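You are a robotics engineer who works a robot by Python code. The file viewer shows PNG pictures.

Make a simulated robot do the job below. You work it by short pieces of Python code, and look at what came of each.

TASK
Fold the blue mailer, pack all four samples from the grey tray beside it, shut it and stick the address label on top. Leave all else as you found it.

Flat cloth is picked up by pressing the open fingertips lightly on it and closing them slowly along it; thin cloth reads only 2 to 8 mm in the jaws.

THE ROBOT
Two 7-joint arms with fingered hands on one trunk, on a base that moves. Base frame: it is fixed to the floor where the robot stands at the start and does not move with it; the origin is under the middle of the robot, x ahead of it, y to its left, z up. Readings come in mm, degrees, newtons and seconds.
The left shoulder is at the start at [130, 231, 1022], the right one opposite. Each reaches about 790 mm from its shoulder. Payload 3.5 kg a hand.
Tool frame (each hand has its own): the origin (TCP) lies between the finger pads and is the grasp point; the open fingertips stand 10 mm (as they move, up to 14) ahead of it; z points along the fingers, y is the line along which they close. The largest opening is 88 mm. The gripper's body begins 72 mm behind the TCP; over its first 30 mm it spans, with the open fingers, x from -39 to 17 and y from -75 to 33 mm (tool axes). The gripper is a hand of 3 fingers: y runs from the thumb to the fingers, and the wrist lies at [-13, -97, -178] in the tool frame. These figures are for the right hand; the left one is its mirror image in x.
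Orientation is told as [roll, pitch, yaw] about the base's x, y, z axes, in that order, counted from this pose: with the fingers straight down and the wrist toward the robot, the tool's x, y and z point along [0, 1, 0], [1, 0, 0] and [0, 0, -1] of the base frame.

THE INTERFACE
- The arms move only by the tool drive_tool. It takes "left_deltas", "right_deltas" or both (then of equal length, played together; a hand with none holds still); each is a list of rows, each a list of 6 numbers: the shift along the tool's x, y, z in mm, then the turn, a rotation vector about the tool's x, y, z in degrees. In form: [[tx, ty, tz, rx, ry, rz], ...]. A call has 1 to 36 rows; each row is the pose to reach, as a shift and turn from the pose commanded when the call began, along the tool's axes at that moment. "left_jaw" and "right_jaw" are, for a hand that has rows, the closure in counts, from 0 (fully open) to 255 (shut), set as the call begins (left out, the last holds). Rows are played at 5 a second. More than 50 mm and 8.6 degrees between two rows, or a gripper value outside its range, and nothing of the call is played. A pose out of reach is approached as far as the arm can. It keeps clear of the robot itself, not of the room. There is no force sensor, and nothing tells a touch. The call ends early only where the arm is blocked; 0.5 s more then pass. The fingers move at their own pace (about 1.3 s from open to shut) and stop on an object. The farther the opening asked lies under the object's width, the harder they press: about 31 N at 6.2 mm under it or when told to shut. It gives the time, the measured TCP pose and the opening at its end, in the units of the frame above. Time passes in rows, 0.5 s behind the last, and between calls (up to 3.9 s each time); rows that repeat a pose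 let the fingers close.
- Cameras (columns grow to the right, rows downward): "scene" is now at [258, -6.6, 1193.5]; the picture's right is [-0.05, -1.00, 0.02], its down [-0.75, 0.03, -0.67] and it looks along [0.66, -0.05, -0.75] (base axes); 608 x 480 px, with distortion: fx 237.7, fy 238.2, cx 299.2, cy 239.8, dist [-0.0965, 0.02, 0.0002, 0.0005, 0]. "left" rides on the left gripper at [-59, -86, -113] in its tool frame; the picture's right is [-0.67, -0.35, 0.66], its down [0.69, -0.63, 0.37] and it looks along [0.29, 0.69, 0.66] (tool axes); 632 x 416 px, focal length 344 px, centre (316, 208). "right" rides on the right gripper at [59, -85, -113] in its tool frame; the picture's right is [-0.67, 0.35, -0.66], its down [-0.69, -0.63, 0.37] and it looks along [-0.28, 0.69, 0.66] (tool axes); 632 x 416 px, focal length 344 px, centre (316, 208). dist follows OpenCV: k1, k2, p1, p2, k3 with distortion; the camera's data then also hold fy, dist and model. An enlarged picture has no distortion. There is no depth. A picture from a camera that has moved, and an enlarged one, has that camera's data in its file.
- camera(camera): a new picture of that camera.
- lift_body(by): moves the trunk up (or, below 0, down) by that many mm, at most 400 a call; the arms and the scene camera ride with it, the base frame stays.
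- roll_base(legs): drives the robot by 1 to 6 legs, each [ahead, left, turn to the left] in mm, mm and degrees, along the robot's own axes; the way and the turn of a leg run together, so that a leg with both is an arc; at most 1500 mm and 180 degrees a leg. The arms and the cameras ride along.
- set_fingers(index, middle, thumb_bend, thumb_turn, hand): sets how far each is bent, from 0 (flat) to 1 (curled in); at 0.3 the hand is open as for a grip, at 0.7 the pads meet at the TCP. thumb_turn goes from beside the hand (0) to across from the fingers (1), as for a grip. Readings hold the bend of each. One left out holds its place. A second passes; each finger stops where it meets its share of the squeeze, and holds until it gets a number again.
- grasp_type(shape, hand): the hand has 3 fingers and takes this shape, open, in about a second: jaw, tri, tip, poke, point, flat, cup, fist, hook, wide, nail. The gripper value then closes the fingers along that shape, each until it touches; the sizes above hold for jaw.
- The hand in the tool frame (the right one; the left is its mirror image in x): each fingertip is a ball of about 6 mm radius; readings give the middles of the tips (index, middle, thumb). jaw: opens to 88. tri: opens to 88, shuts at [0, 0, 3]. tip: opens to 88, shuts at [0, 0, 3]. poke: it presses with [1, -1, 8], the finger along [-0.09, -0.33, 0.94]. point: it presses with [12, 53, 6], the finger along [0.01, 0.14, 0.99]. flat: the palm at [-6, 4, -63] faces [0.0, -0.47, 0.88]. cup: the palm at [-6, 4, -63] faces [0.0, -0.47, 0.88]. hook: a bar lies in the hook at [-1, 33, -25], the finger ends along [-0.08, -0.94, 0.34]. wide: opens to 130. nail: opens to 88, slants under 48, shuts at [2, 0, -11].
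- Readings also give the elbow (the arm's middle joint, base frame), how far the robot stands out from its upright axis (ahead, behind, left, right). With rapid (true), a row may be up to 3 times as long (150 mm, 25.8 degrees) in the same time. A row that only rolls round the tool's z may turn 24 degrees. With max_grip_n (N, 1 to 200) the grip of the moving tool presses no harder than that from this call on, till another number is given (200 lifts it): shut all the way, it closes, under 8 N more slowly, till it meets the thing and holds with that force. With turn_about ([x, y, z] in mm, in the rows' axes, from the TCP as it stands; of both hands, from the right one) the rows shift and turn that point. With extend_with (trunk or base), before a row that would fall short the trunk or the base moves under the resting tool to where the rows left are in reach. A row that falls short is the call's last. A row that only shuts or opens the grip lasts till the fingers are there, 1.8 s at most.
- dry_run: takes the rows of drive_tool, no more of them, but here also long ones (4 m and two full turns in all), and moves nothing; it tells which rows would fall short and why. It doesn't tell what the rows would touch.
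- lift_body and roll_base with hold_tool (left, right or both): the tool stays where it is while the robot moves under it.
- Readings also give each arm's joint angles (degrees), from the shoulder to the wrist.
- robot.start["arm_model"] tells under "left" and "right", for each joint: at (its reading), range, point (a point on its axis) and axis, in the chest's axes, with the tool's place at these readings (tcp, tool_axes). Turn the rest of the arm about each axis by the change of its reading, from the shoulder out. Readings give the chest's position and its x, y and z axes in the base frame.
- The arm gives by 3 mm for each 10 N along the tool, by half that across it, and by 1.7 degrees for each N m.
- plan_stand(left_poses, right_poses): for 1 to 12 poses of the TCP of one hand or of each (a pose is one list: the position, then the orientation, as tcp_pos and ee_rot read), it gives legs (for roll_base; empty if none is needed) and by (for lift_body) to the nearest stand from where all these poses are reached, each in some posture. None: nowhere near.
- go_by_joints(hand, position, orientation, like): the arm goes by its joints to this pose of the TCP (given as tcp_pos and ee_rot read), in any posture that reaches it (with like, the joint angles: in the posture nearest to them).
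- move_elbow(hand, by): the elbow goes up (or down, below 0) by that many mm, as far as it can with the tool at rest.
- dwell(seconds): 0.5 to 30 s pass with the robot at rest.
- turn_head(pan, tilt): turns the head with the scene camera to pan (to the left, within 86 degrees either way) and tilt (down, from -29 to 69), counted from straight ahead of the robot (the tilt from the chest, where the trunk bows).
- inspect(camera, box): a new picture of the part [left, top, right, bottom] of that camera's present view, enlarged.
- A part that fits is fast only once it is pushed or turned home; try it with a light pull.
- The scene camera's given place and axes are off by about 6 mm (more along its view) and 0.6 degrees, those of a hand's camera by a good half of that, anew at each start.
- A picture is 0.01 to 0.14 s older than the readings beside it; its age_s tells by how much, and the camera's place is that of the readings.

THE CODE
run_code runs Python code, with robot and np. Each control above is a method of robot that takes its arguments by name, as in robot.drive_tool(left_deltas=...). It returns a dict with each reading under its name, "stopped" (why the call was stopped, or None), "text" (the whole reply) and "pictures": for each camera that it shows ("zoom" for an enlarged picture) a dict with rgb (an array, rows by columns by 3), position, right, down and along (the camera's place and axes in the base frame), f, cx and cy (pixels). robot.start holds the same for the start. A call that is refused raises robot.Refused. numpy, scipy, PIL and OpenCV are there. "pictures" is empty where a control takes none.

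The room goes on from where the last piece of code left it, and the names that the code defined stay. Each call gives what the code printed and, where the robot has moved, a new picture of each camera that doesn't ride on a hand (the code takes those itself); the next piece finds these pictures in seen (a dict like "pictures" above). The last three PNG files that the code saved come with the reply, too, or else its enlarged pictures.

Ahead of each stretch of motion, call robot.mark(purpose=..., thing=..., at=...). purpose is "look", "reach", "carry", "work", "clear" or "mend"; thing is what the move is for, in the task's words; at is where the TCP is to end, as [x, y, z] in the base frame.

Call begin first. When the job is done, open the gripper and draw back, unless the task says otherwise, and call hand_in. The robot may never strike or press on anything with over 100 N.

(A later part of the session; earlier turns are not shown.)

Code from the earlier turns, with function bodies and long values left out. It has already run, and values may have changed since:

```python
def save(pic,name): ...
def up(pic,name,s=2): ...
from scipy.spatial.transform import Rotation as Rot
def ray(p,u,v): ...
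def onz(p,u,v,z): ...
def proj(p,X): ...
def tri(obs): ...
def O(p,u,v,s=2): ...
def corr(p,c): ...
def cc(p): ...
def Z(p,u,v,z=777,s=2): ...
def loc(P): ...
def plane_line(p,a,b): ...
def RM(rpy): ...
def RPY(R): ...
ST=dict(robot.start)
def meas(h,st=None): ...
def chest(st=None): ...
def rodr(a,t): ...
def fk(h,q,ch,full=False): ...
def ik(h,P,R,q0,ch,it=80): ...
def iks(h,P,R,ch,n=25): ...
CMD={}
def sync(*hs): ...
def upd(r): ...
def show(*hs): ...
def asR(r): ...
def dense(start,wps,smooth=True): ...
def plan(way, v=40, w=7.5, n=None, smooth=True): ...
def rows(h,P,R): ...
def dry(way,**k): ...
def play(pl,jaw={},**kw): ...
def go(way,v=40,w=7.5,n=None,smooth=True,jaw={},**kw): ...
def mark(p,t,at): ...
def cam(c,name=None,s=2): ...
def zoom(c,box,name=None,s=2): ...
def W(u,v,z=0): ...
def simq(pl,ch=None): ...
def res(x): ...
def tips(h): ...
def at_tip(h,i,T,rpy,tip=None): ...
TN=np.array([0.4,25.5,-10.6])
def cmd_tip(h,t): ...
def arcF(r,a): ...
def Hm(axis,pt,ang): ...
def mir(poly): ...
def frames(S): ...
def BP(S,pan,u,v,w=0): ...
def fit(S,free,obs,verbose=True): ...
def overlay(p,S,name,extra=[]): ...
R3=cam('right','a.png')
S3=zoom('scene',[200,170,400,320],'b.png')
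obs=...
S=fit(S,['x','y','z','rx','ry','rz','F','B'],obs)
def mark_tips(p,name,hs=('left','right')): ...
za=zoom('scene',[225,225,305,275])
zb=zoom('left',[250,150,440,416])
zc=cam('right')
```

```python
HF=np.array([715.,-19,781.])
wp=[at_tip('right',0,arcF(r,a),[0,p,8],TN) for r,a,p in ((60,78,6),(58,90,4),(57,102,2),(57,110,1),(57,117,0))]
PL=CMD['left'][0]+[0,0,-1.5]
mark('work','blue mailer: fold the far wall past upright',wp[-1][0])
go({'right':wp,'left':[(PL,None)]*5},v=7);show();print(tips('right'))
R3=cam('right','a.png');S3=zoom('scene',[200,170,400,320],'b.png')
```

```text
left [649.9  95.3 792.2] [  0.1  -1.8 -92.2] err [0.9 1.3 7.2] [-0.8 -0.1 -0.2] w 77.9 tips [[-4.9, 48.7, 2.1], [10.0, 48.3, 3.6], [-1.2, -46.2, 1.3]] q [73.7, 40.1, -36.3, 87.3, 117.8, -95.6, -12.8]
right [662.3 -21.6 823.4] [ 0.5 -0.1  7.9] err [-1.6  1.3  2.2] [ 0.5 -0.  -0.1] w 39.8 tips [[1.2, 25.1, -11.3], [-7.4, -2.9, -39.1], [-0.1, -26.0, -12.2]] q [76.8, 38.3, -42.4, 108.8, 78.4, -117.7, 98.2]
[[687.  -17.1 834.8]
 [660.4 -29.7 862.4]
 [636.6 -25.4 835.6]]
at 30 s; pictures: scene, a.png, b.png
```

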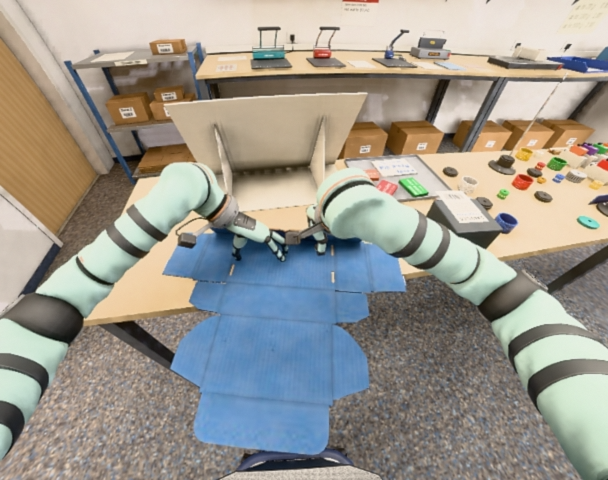

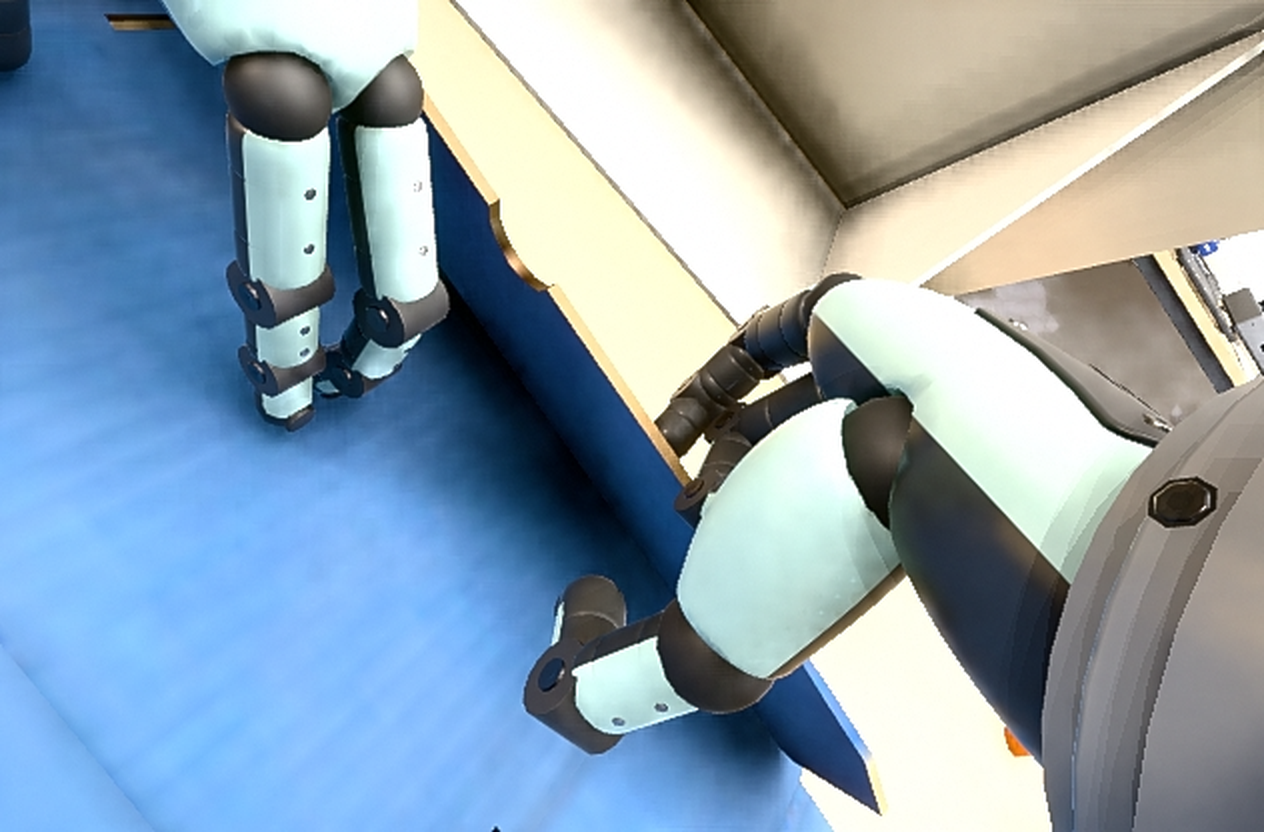

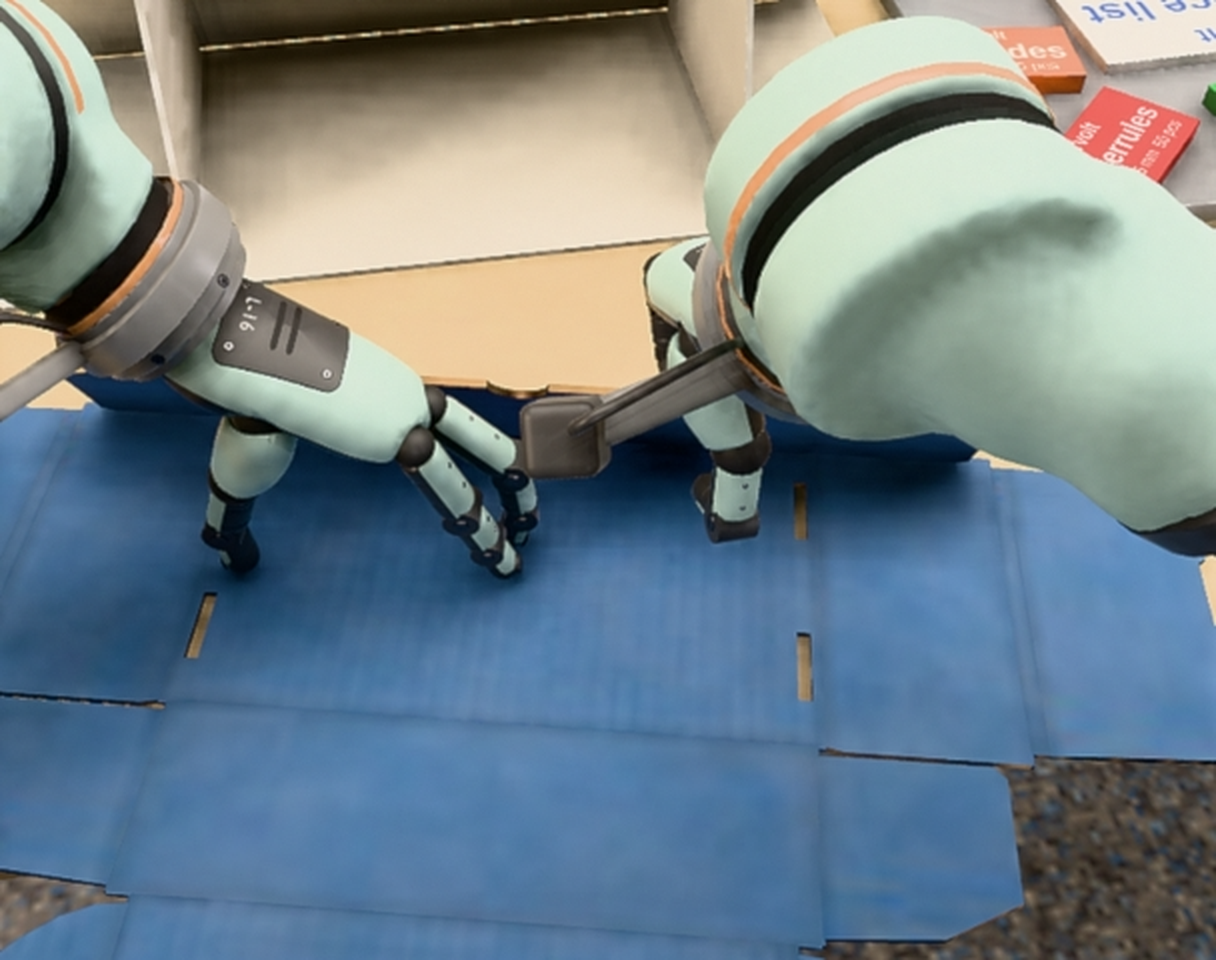

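```python
S['F']=110;S['rz']=-6
obs=[(('F',134.8,11),S3,486,388),(('F',134.8,-11),S3,548,391),(('F',134.8,11),R3,489,205),(('F',134.8,-11),R3,548,291),
(('oR',68,-183),S3,990,461),(('oR',-68,-183),S3,1033,765),(('oL',68,183),S3,83,404),(('BeR',-117,-173.3),S3,1024,903),(('base',-49.2,109.7),S3,184,658),(('base',-49.2,-109.7),S3,814,701),(('base',49.2,-109.7),S3,805,484),(('B',-136.3,-111),S3,825,947),(('B',-136.3,111),S3,105,893),(('FeR',117,-173.3),R3,880,813)]
S=fit(S,['x','y','z','rx','ry','rz','F','B'],obs)
HF=np.array([710.,-19,781.])
wp=[at_tip('right',0,arcF(r,a),[0,p,8],TN) for r,a,p in ((59,100,2),(60,85,4),(61,68,6))]
go({'right':wp},v=12);show();print(tips('right'))
R3=cam('right','a.png');S3=zoom('scene',[200,170,400,320],'b.png')
```

```text
{'x': 646.3, 'y': 43.4, 'z': 781.1, 'rz': -6.6, 'ry': 0.1, 'rx': 0.1, 'F': 118.8, 'B': 0.4} res [0. 1. 4. 2. 5. 2. 1. 3. 1. 3. 2. 0. 2. 5.]
left [649.5  95.3 790.4] [  0.1  -1.2 -91.8] err [0.5 1.3 5.4] [-0.2 -0.1  0.2] w 78.1 tips [[-4.9, 48.7, 2.1], [8.3, 51.0, 3.5], [-1.2, -46.5, 1.0]] q [73.9, 40.0, -36.6, 87.4, 117.5, -95.6, -12.3]
right [706.7 -21.3 828.9] [0.2 6.  8. ] err [ 0.   1.8 -0.8] [ 0.2  0.  -0. ] w 40.8 tips [[1.2, 26.1, -10.6], [-7.1, -2.8, -40.1], [-0.1, -26.0, -12.2]] q [82.5, 34.6, -41.1, 92.4, 82.3, -115.0, 88.0]
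[[733.3 -16.4 836.7]
 [709.1 -28.3 869. ]
 [682.4 -24.9 843.8]]
at 35 s; pictures: scene, a.png, b.png
```

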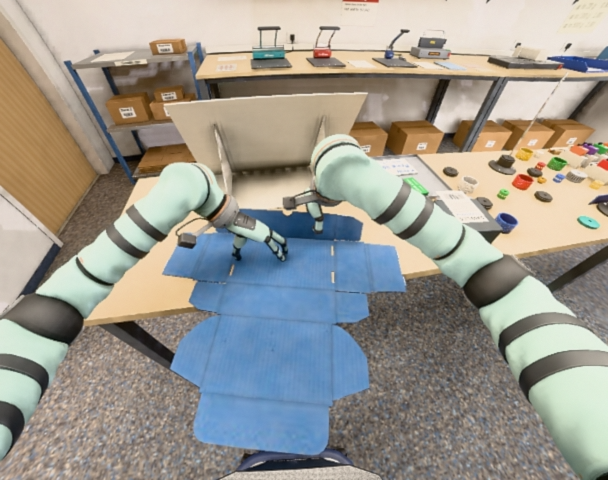

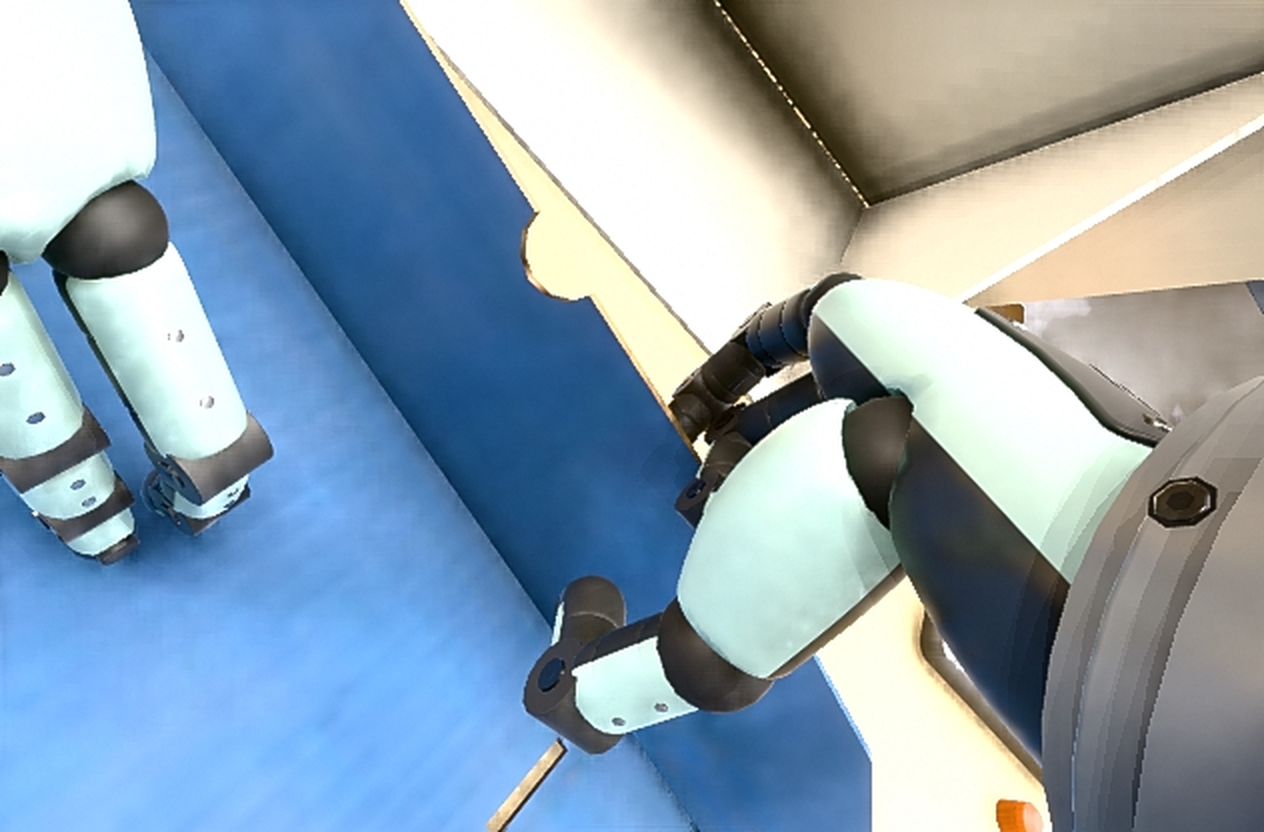

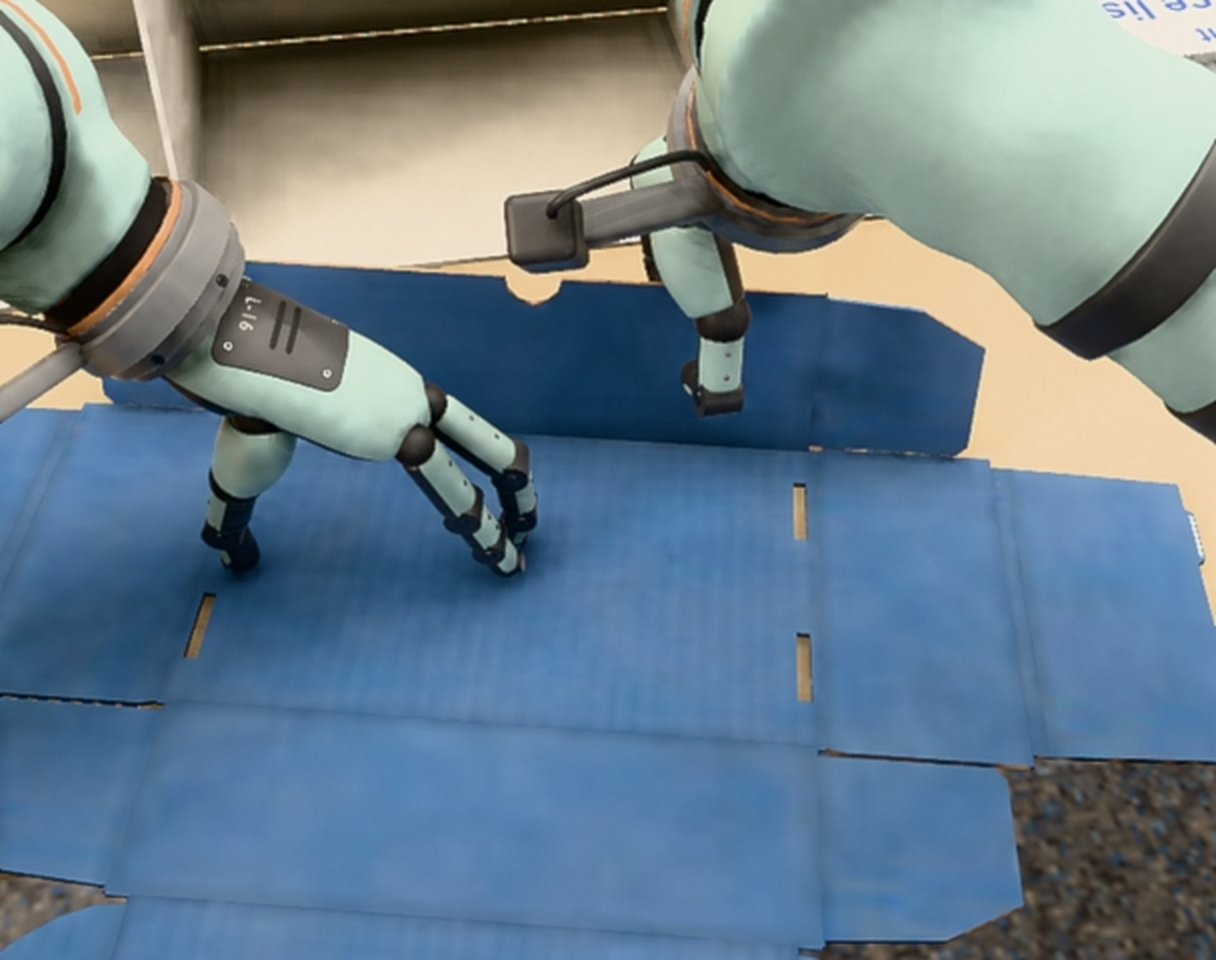

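```python
def fitF(a,b,p=None):
    global S
    S=fit(S,['F'],[(('F',134.8,11),R3,*a),(('F',134.8,-11),R3,*b)])
S['F']=70;fitF((538,211),(593,297))
wp=[at_tip('right',0,arcF(r,a),[0,p,8],TN) for r,a,p in ((61,56,9),(61,44,12))]
go({'right':wp},v=12);show('right');print(tips('right'))
R3=cam('right','a.png');S3=zoom('scene',[200,170,400,320],'b.png')
```

```text
{'x': 646.3, 'y': 43.4, 'z': 781.1, 'rz': -6.6, 'ry': 0.1, 'rx': 0.1, 'F': 71.9, 'B': 0.4} res [4. 2.]
right [727.  -22.  819.9] [ 0.7 11.9  8.1] err [-0.1  1.2  1.6] [ 0.7 -0.  -0. ] w 40.7 tips [[1.2, 26.1, -10.6], [-6.5, -2.7, -38.7], [-0.1, -26.0, -12.2]] q [85.5, 31.4, -40.8, 80.4, 85.3, -114.0, 81.5]
[[754.3 -17.  824.9]
 [733.3 -28.2 858.2]
 [704.3 -25.5 837.2]]
at 39 s; pictures: scene, a.png, b.png
```

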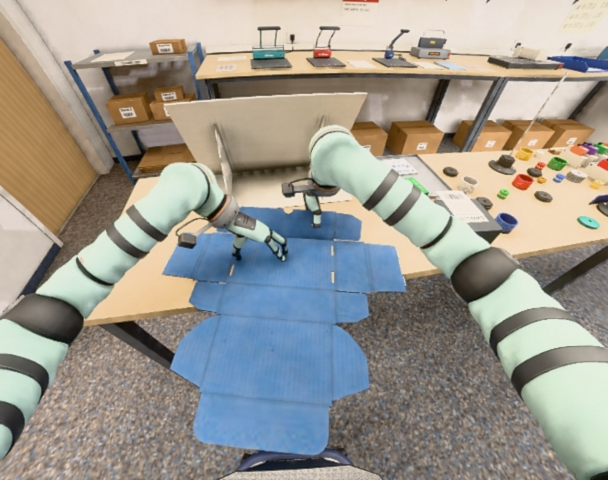

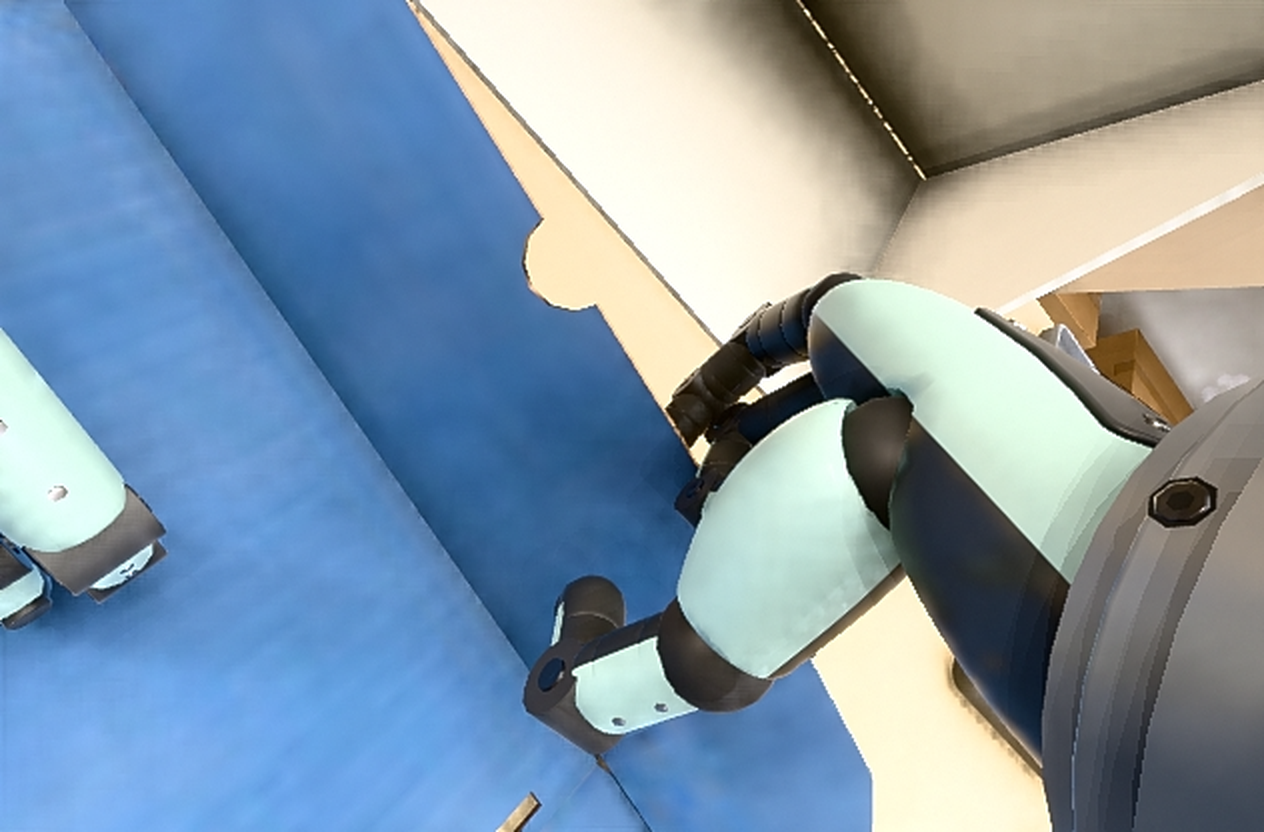

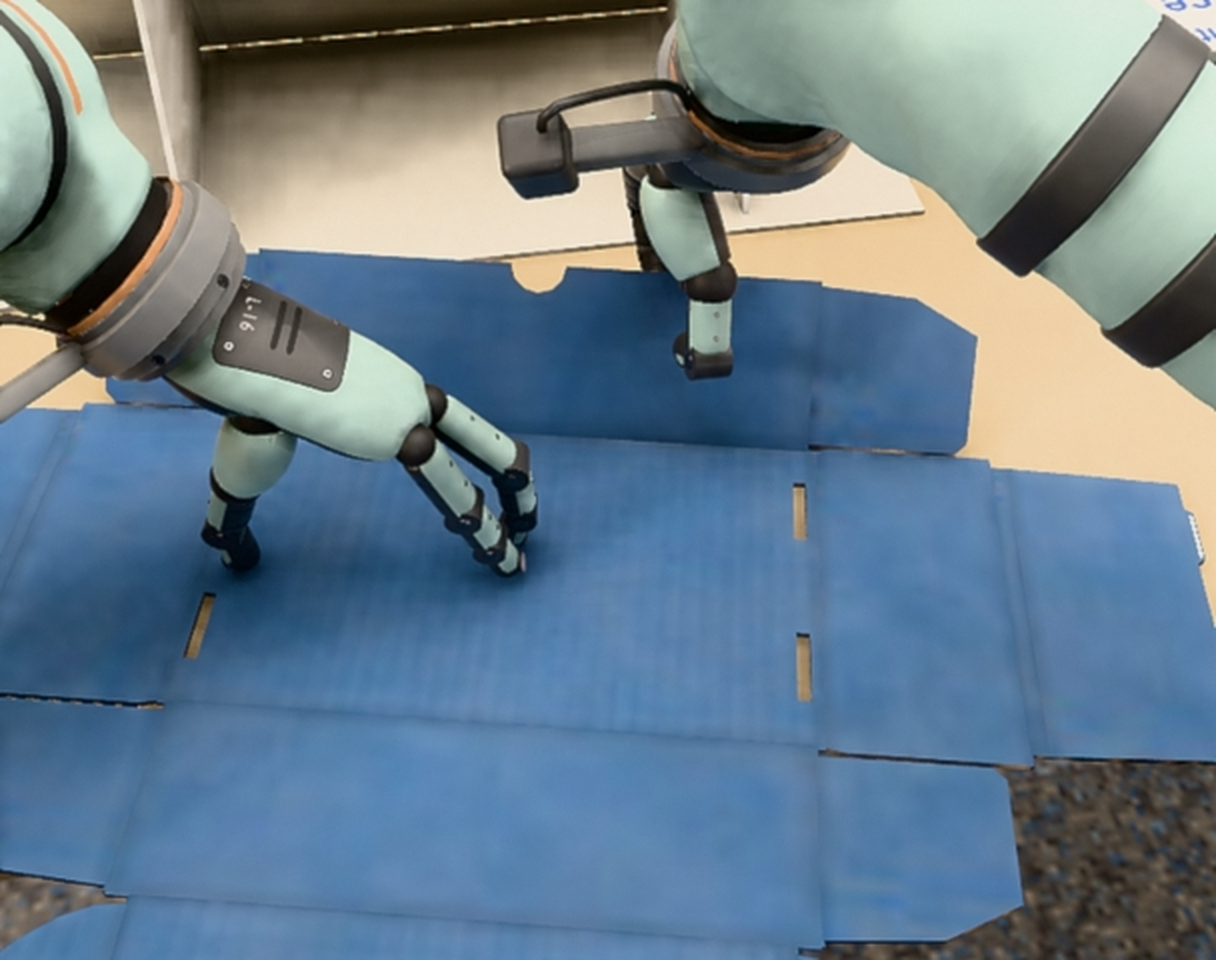

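```python
S['F']=50;fitF((542,218),(597,305))
za=zoom('right',[300,180,400,280],'a.png');zb=zoom('scene',[285,190,345,245],'b.png')
print(BP(S,'F',134.8,-70),ST['right_bend'])
```

```text
{'x': 646.3, 'y': 43.4, 'z': 781.1, 'rz': -6.6, 'ry': 0.1, 'rx': 0.1, 'F': 52.0, 'B': 0.4} res [5. 7.]
[745.1 -38.  834. ] [0.6, 0.93, 0.39, 1.0]
at 41 s; pictures: a.png, b.png
```

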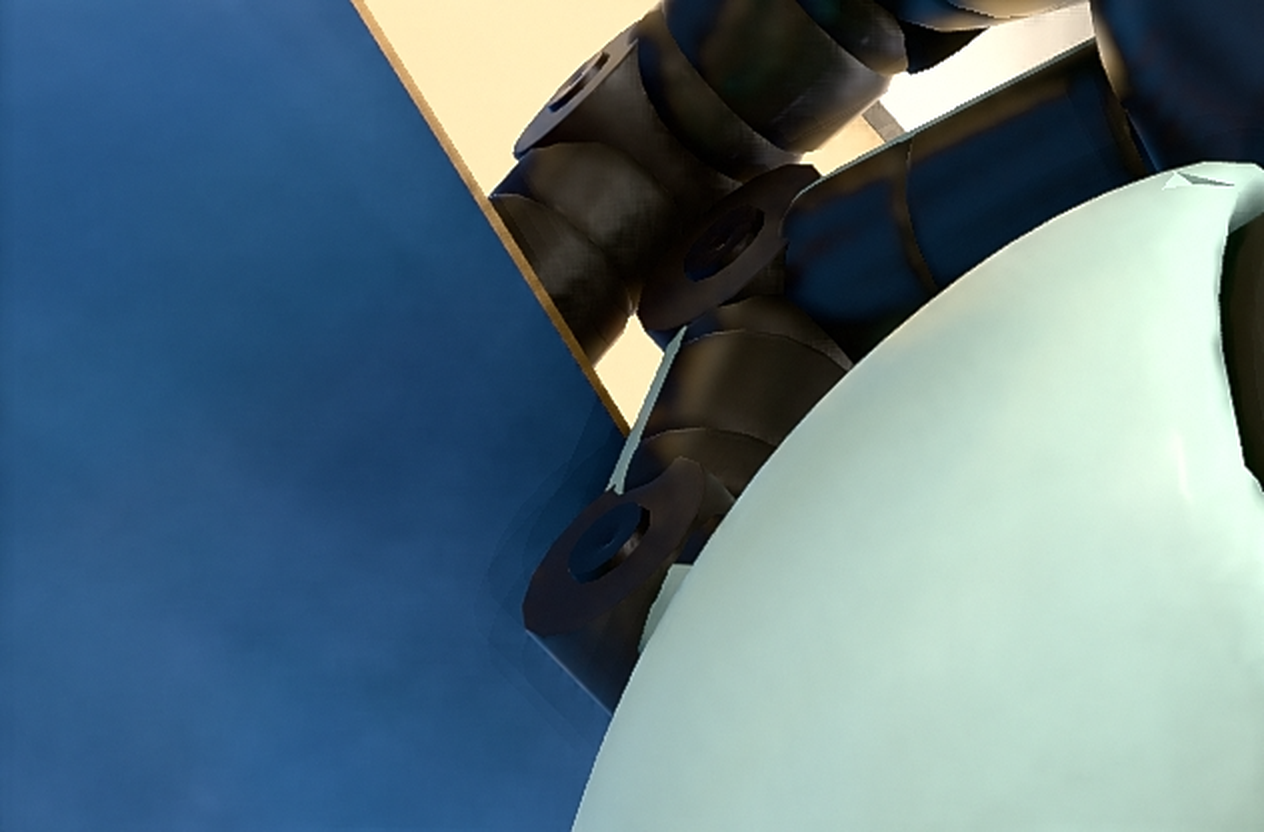

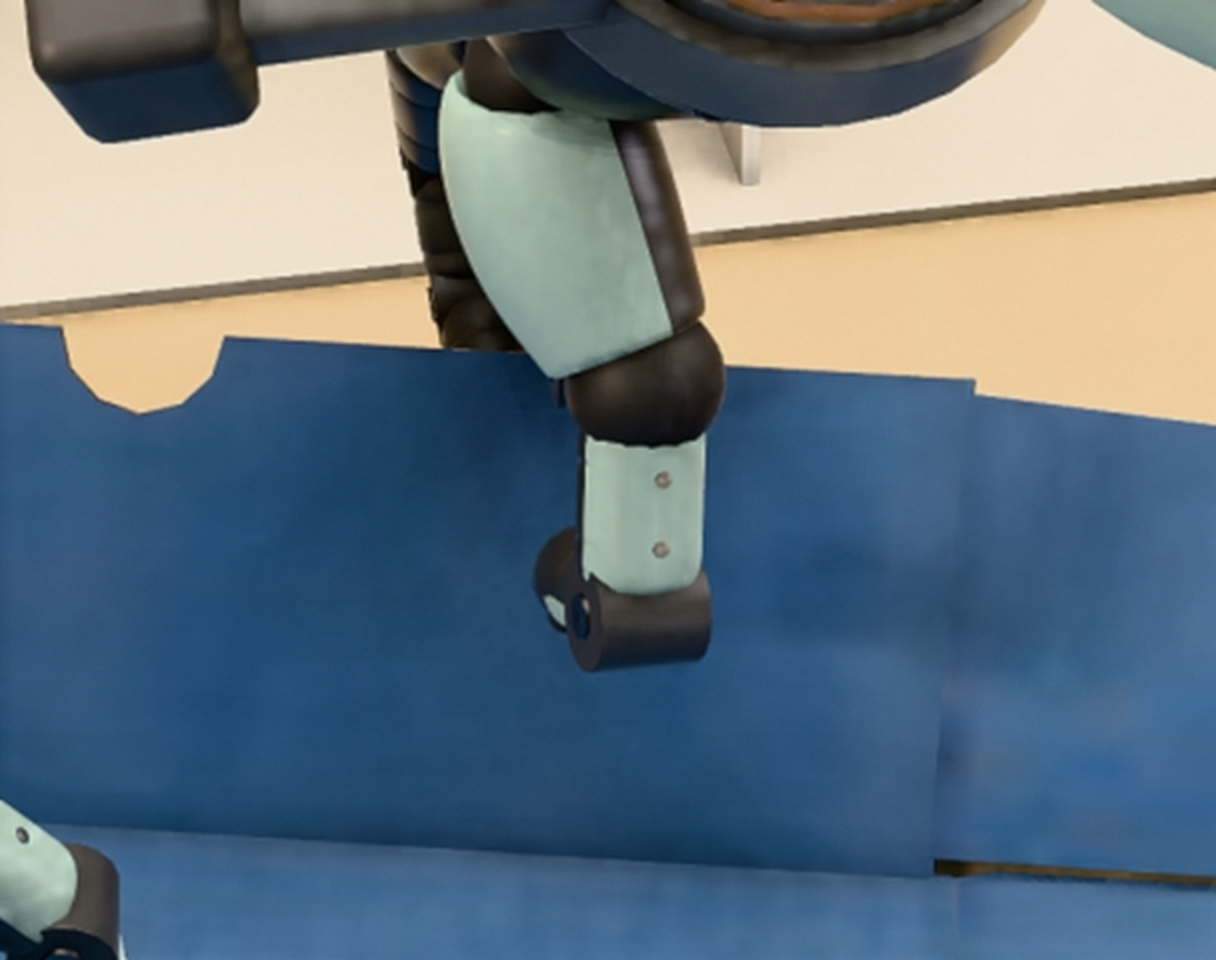

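```python
def rigid(h,c,dx,ang):
    Rz=Rot.from_euler('z',ang,degrees=True).as_matrix();P,R=CMD[h];c=np.array(c,float);return (c+Rz@(P-c)+dx,Rz@R)
c=CMD['left'][0].copy()
gl=rigid('left',c,np.array([20,0,0]),8);gr=rigid('right',c,np.array([26,0,-3]),8)
mark('carry','blue mailer: square it on the table',gl[0])
go({'left':[gl],'right':[gr]},v=6,w=2);show()
R3=cam('right','a.png');S3=zoom('scene',[200,170,400,320],'b.png')
```

```text
left [669.9  95.2 791.4] [  0.3  -1.5 -84.2] err [0.9 1.2 6.4] [-0.5 -0.3 -0.2] w 79.8 tips [[-4.9, 48.7, 2.1], [10.0, 49.9, 3.5], [-0.2, -46.6, 1.0]] q [74.4, 39.7, -36.4, 85.5, 112.3, -91.8, -8.4]
right [767.2 -11.4 817.4] [ 0.3 12.  15.7] err [-1.4 -0.2  2.1] [ 0.3  0.1 -0.4] w 40.7 tips [[1.2, 26.1, -10.6], [-6.5, -2.7, -38.7], [1.5, -27.0, -11.9]] q [89.6, 26.1, -39.5, 64.2, 81.2, -104.2, 61.2]
at 45 s; pictures: scene, a.png, b.png
```

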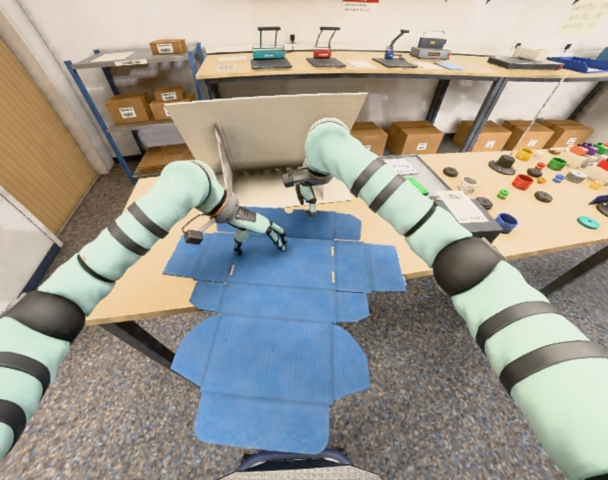

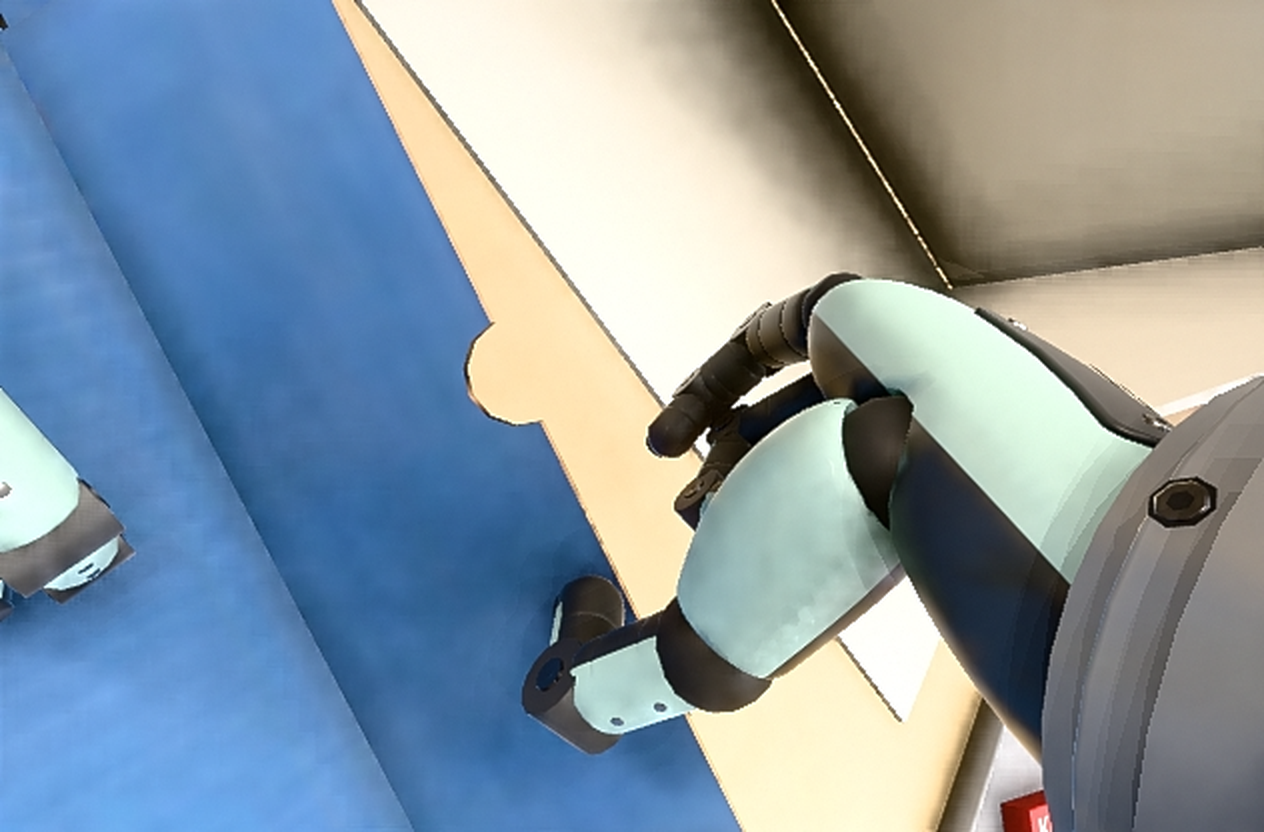

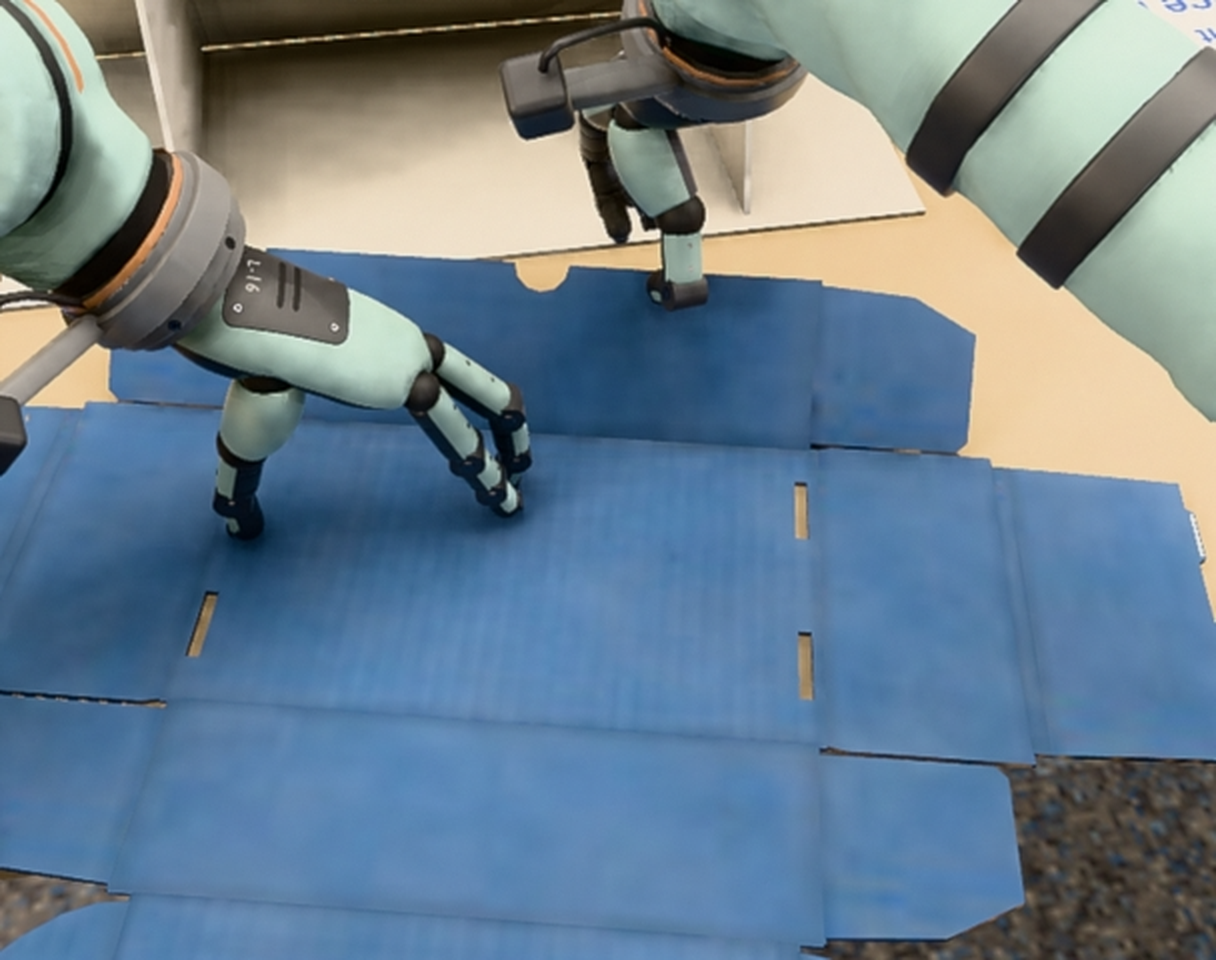

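```python
P=CMD['left'][0]
mark('reach','blue mailer: hold the base with the pads',[615,125,800])
go({'left':[(P+[0,0,10],None),([630,120,800],[0,0,-96])]},v=[6,20])
upd(robot.grasp_type(shape='flat',hand='left'));show();print(ST['left_bend'],tips('left'))
L3=cam('left','a.png');S3=zoom('scene',[170,170,400,340],'b.png')
```

```text
left [632.8 120.9 802.9] [ -0.1   0.1 -95.9] err [2.8 0.9 2.9] [0.1 0.1 0.1] w 0.0 tips [[-10.1, 75.3, -14.7], [8.9, 85.0, -12.3], [-39.5, 43.4, -37.6]] q [73.3, 45.0, -36.4, 92.0, 123.4, -99.2, -12.7]
right [767.6 -12.5 816.1] [ 0.3 12.  15.7] err [-1.  -1.3  0.8] [ 0.3  0.1 -0.4] w 40.5 tips [[1.2, 26.1, -10.6], [-6.5, -2.7, -38.7], [-0.1, -27.0, -11.5]] q [89.6, 26.2, -39.5, 64.4, 81.3, -104.4, 61.4]
[0.04, 0.03, 0.34, 0.2] [[615.   47.  817.5]
 [632.9  35.4 815. ]
 [589.1  81.7 840.5]]
at 48 s; pictures: scene, a.png, b.png
```

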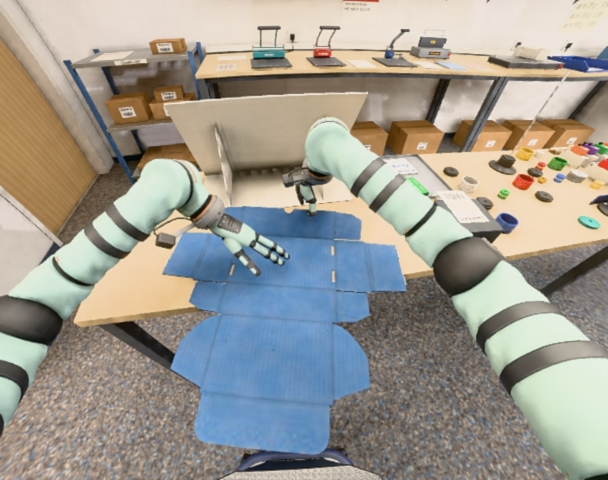

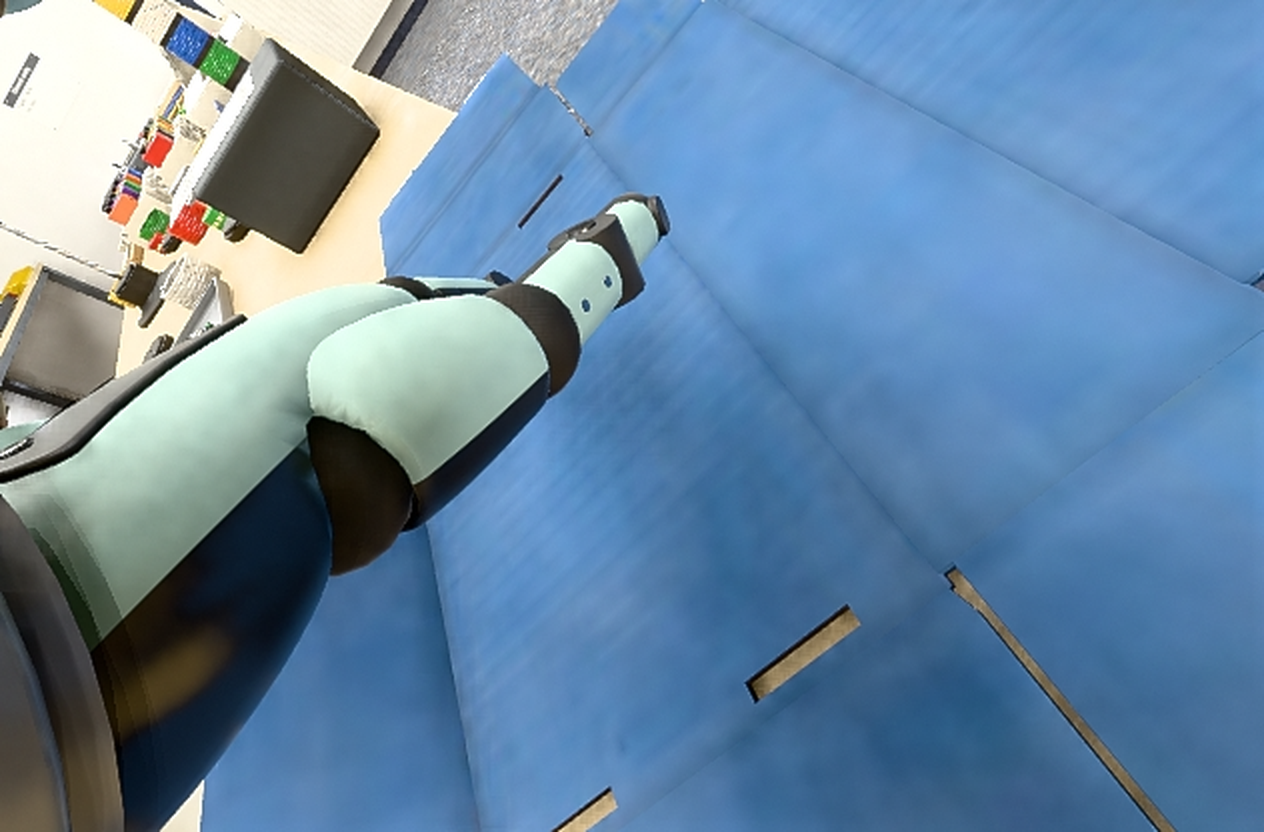

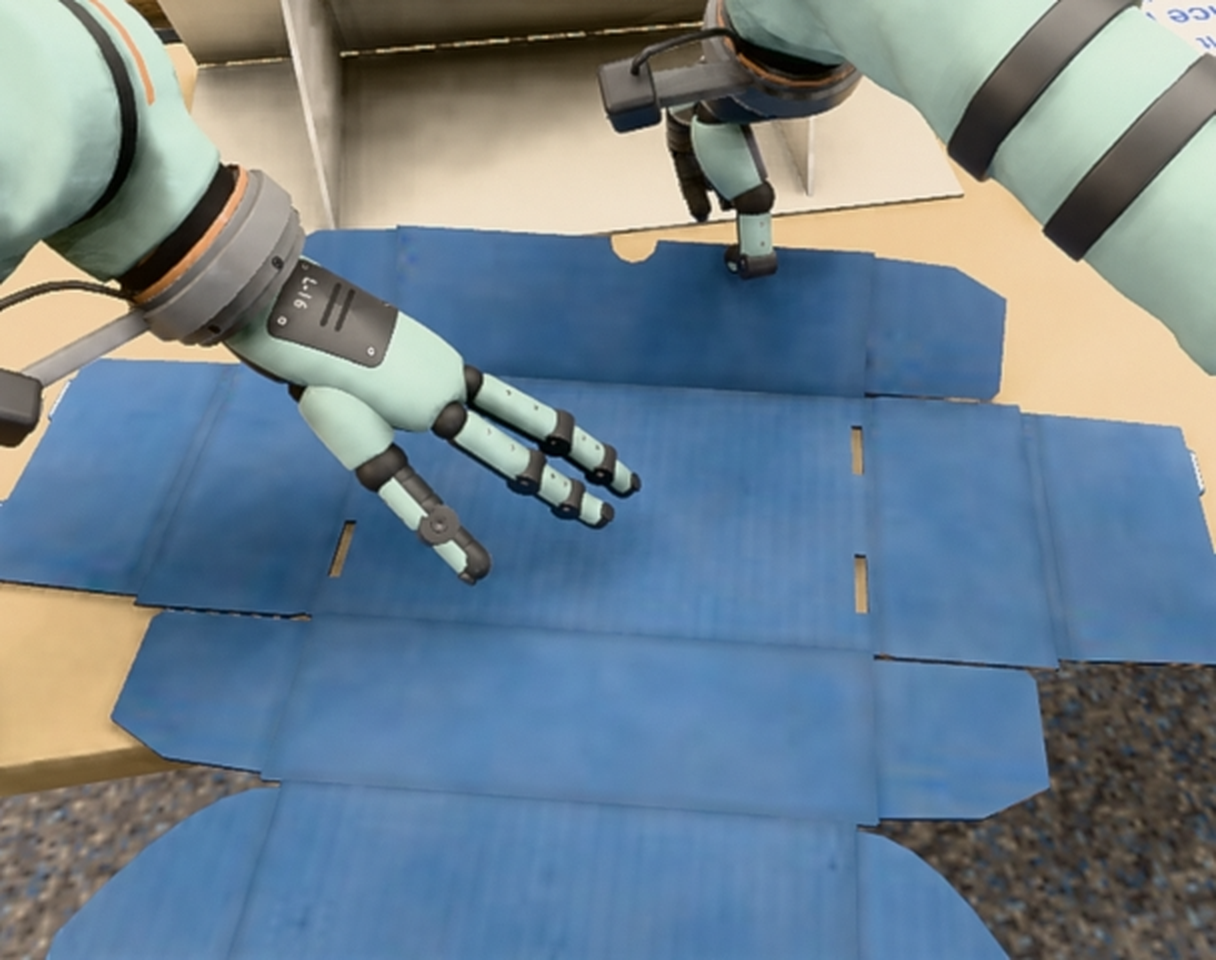

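```python
ft=np.array(ST['left_fingertips']);TF=(ft[0]+ft[1])/2
RF=RM([0,-6,-96])@Rot.from_euler('y',3.5,degrees=True).as_matrix();print(ft@RF.T)
if abs((ft@RF.T)[0,2]-(ft@RF.T)[1,2])>1: RF=RM([0,-6,-96])@Rot.from_euler('y',-3.5,degrees=True).as_matrix();print(ft@RF.T)
T=BP(S,'base',-38,-10);T[2]=780
g=at_tip('left',0,T,RF,TF)
mark('reach','blue mailer: hold the base with the pads',g[0])
go({'left':[(g[0]+[0,0,16],g[1]),g]},v=[15,5]);show('left');print(tips('left'))
mark('carry','blue mailer: further onto the table',g[0]+[22,0,0])
go({'left':[(g[0]+[22,0,0],None)],'right':[(CMD['right'][0]+[0,0,0],[0,12,8])]},v=6);show();print(tips('left'),tips('right'))
R3=cam('right','a.png');S3=zoom('scene',[200,170,400,320],'b.png')
```

```text
[[-18.6 -71.9  21.8]
 [ -0.6 -83.6  21.6]
 [-45.6 -34.9  39.5]]
left [619.4 116.5 760.8] [  3.1  -6.2 -96. ] err [2.  0.9 2.5] [-0.2  0.4 -0. ] w 0.0 tips [[-9.0, 80.2, -19.4], [8.5, 89.7, -16.6], [-31.8, 48.5, -40.4]] q [62.0, 42.7, -30.9, 96.4, 116.3, -92.2, -20.8]
[[601.3  40.3 788.2]
 [617.8  28.8 787.4]
 [581.   76.2 804.4]]
left [639.4 117.3 761.8] [  3.1  -5.7 -96.1] err [0.  1.7 3.5] [ 0.3  0.4 -0.1] w 80.6 tips [[-9.9, 81.2, -21.6], [9.0, 88.7, -15.2], [-34.4, 48.2, -39.8]] q [64.9, 41.2, -31.3, 90.6, 117.3, -93.5, -23.3]
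right [767.4  -9.8 816.6] [ 0.3 12.2  8.1] err [-1.2  1.4  1.3] [0.3 0.2 0. ] w 40.6 tips [[1.2, 26.1, -10.6], [-6.5, -2.7, -38.7], [0.2, -25.1, -11.0]] q [90.1, 25.5, -40.5, 64.4, 80.0, -106.9, 71.0]
[[620.   40.2 790.8]
 [638.3  30.2 786.2]
 [598.4  77.2 804.3]] [[794.7  -4.8 821.5]
 [773.8 -15.7 855. ]
 [745.4 -12.8 832.7]]
at 51 s; pictures: scene, a.png, b.png
```

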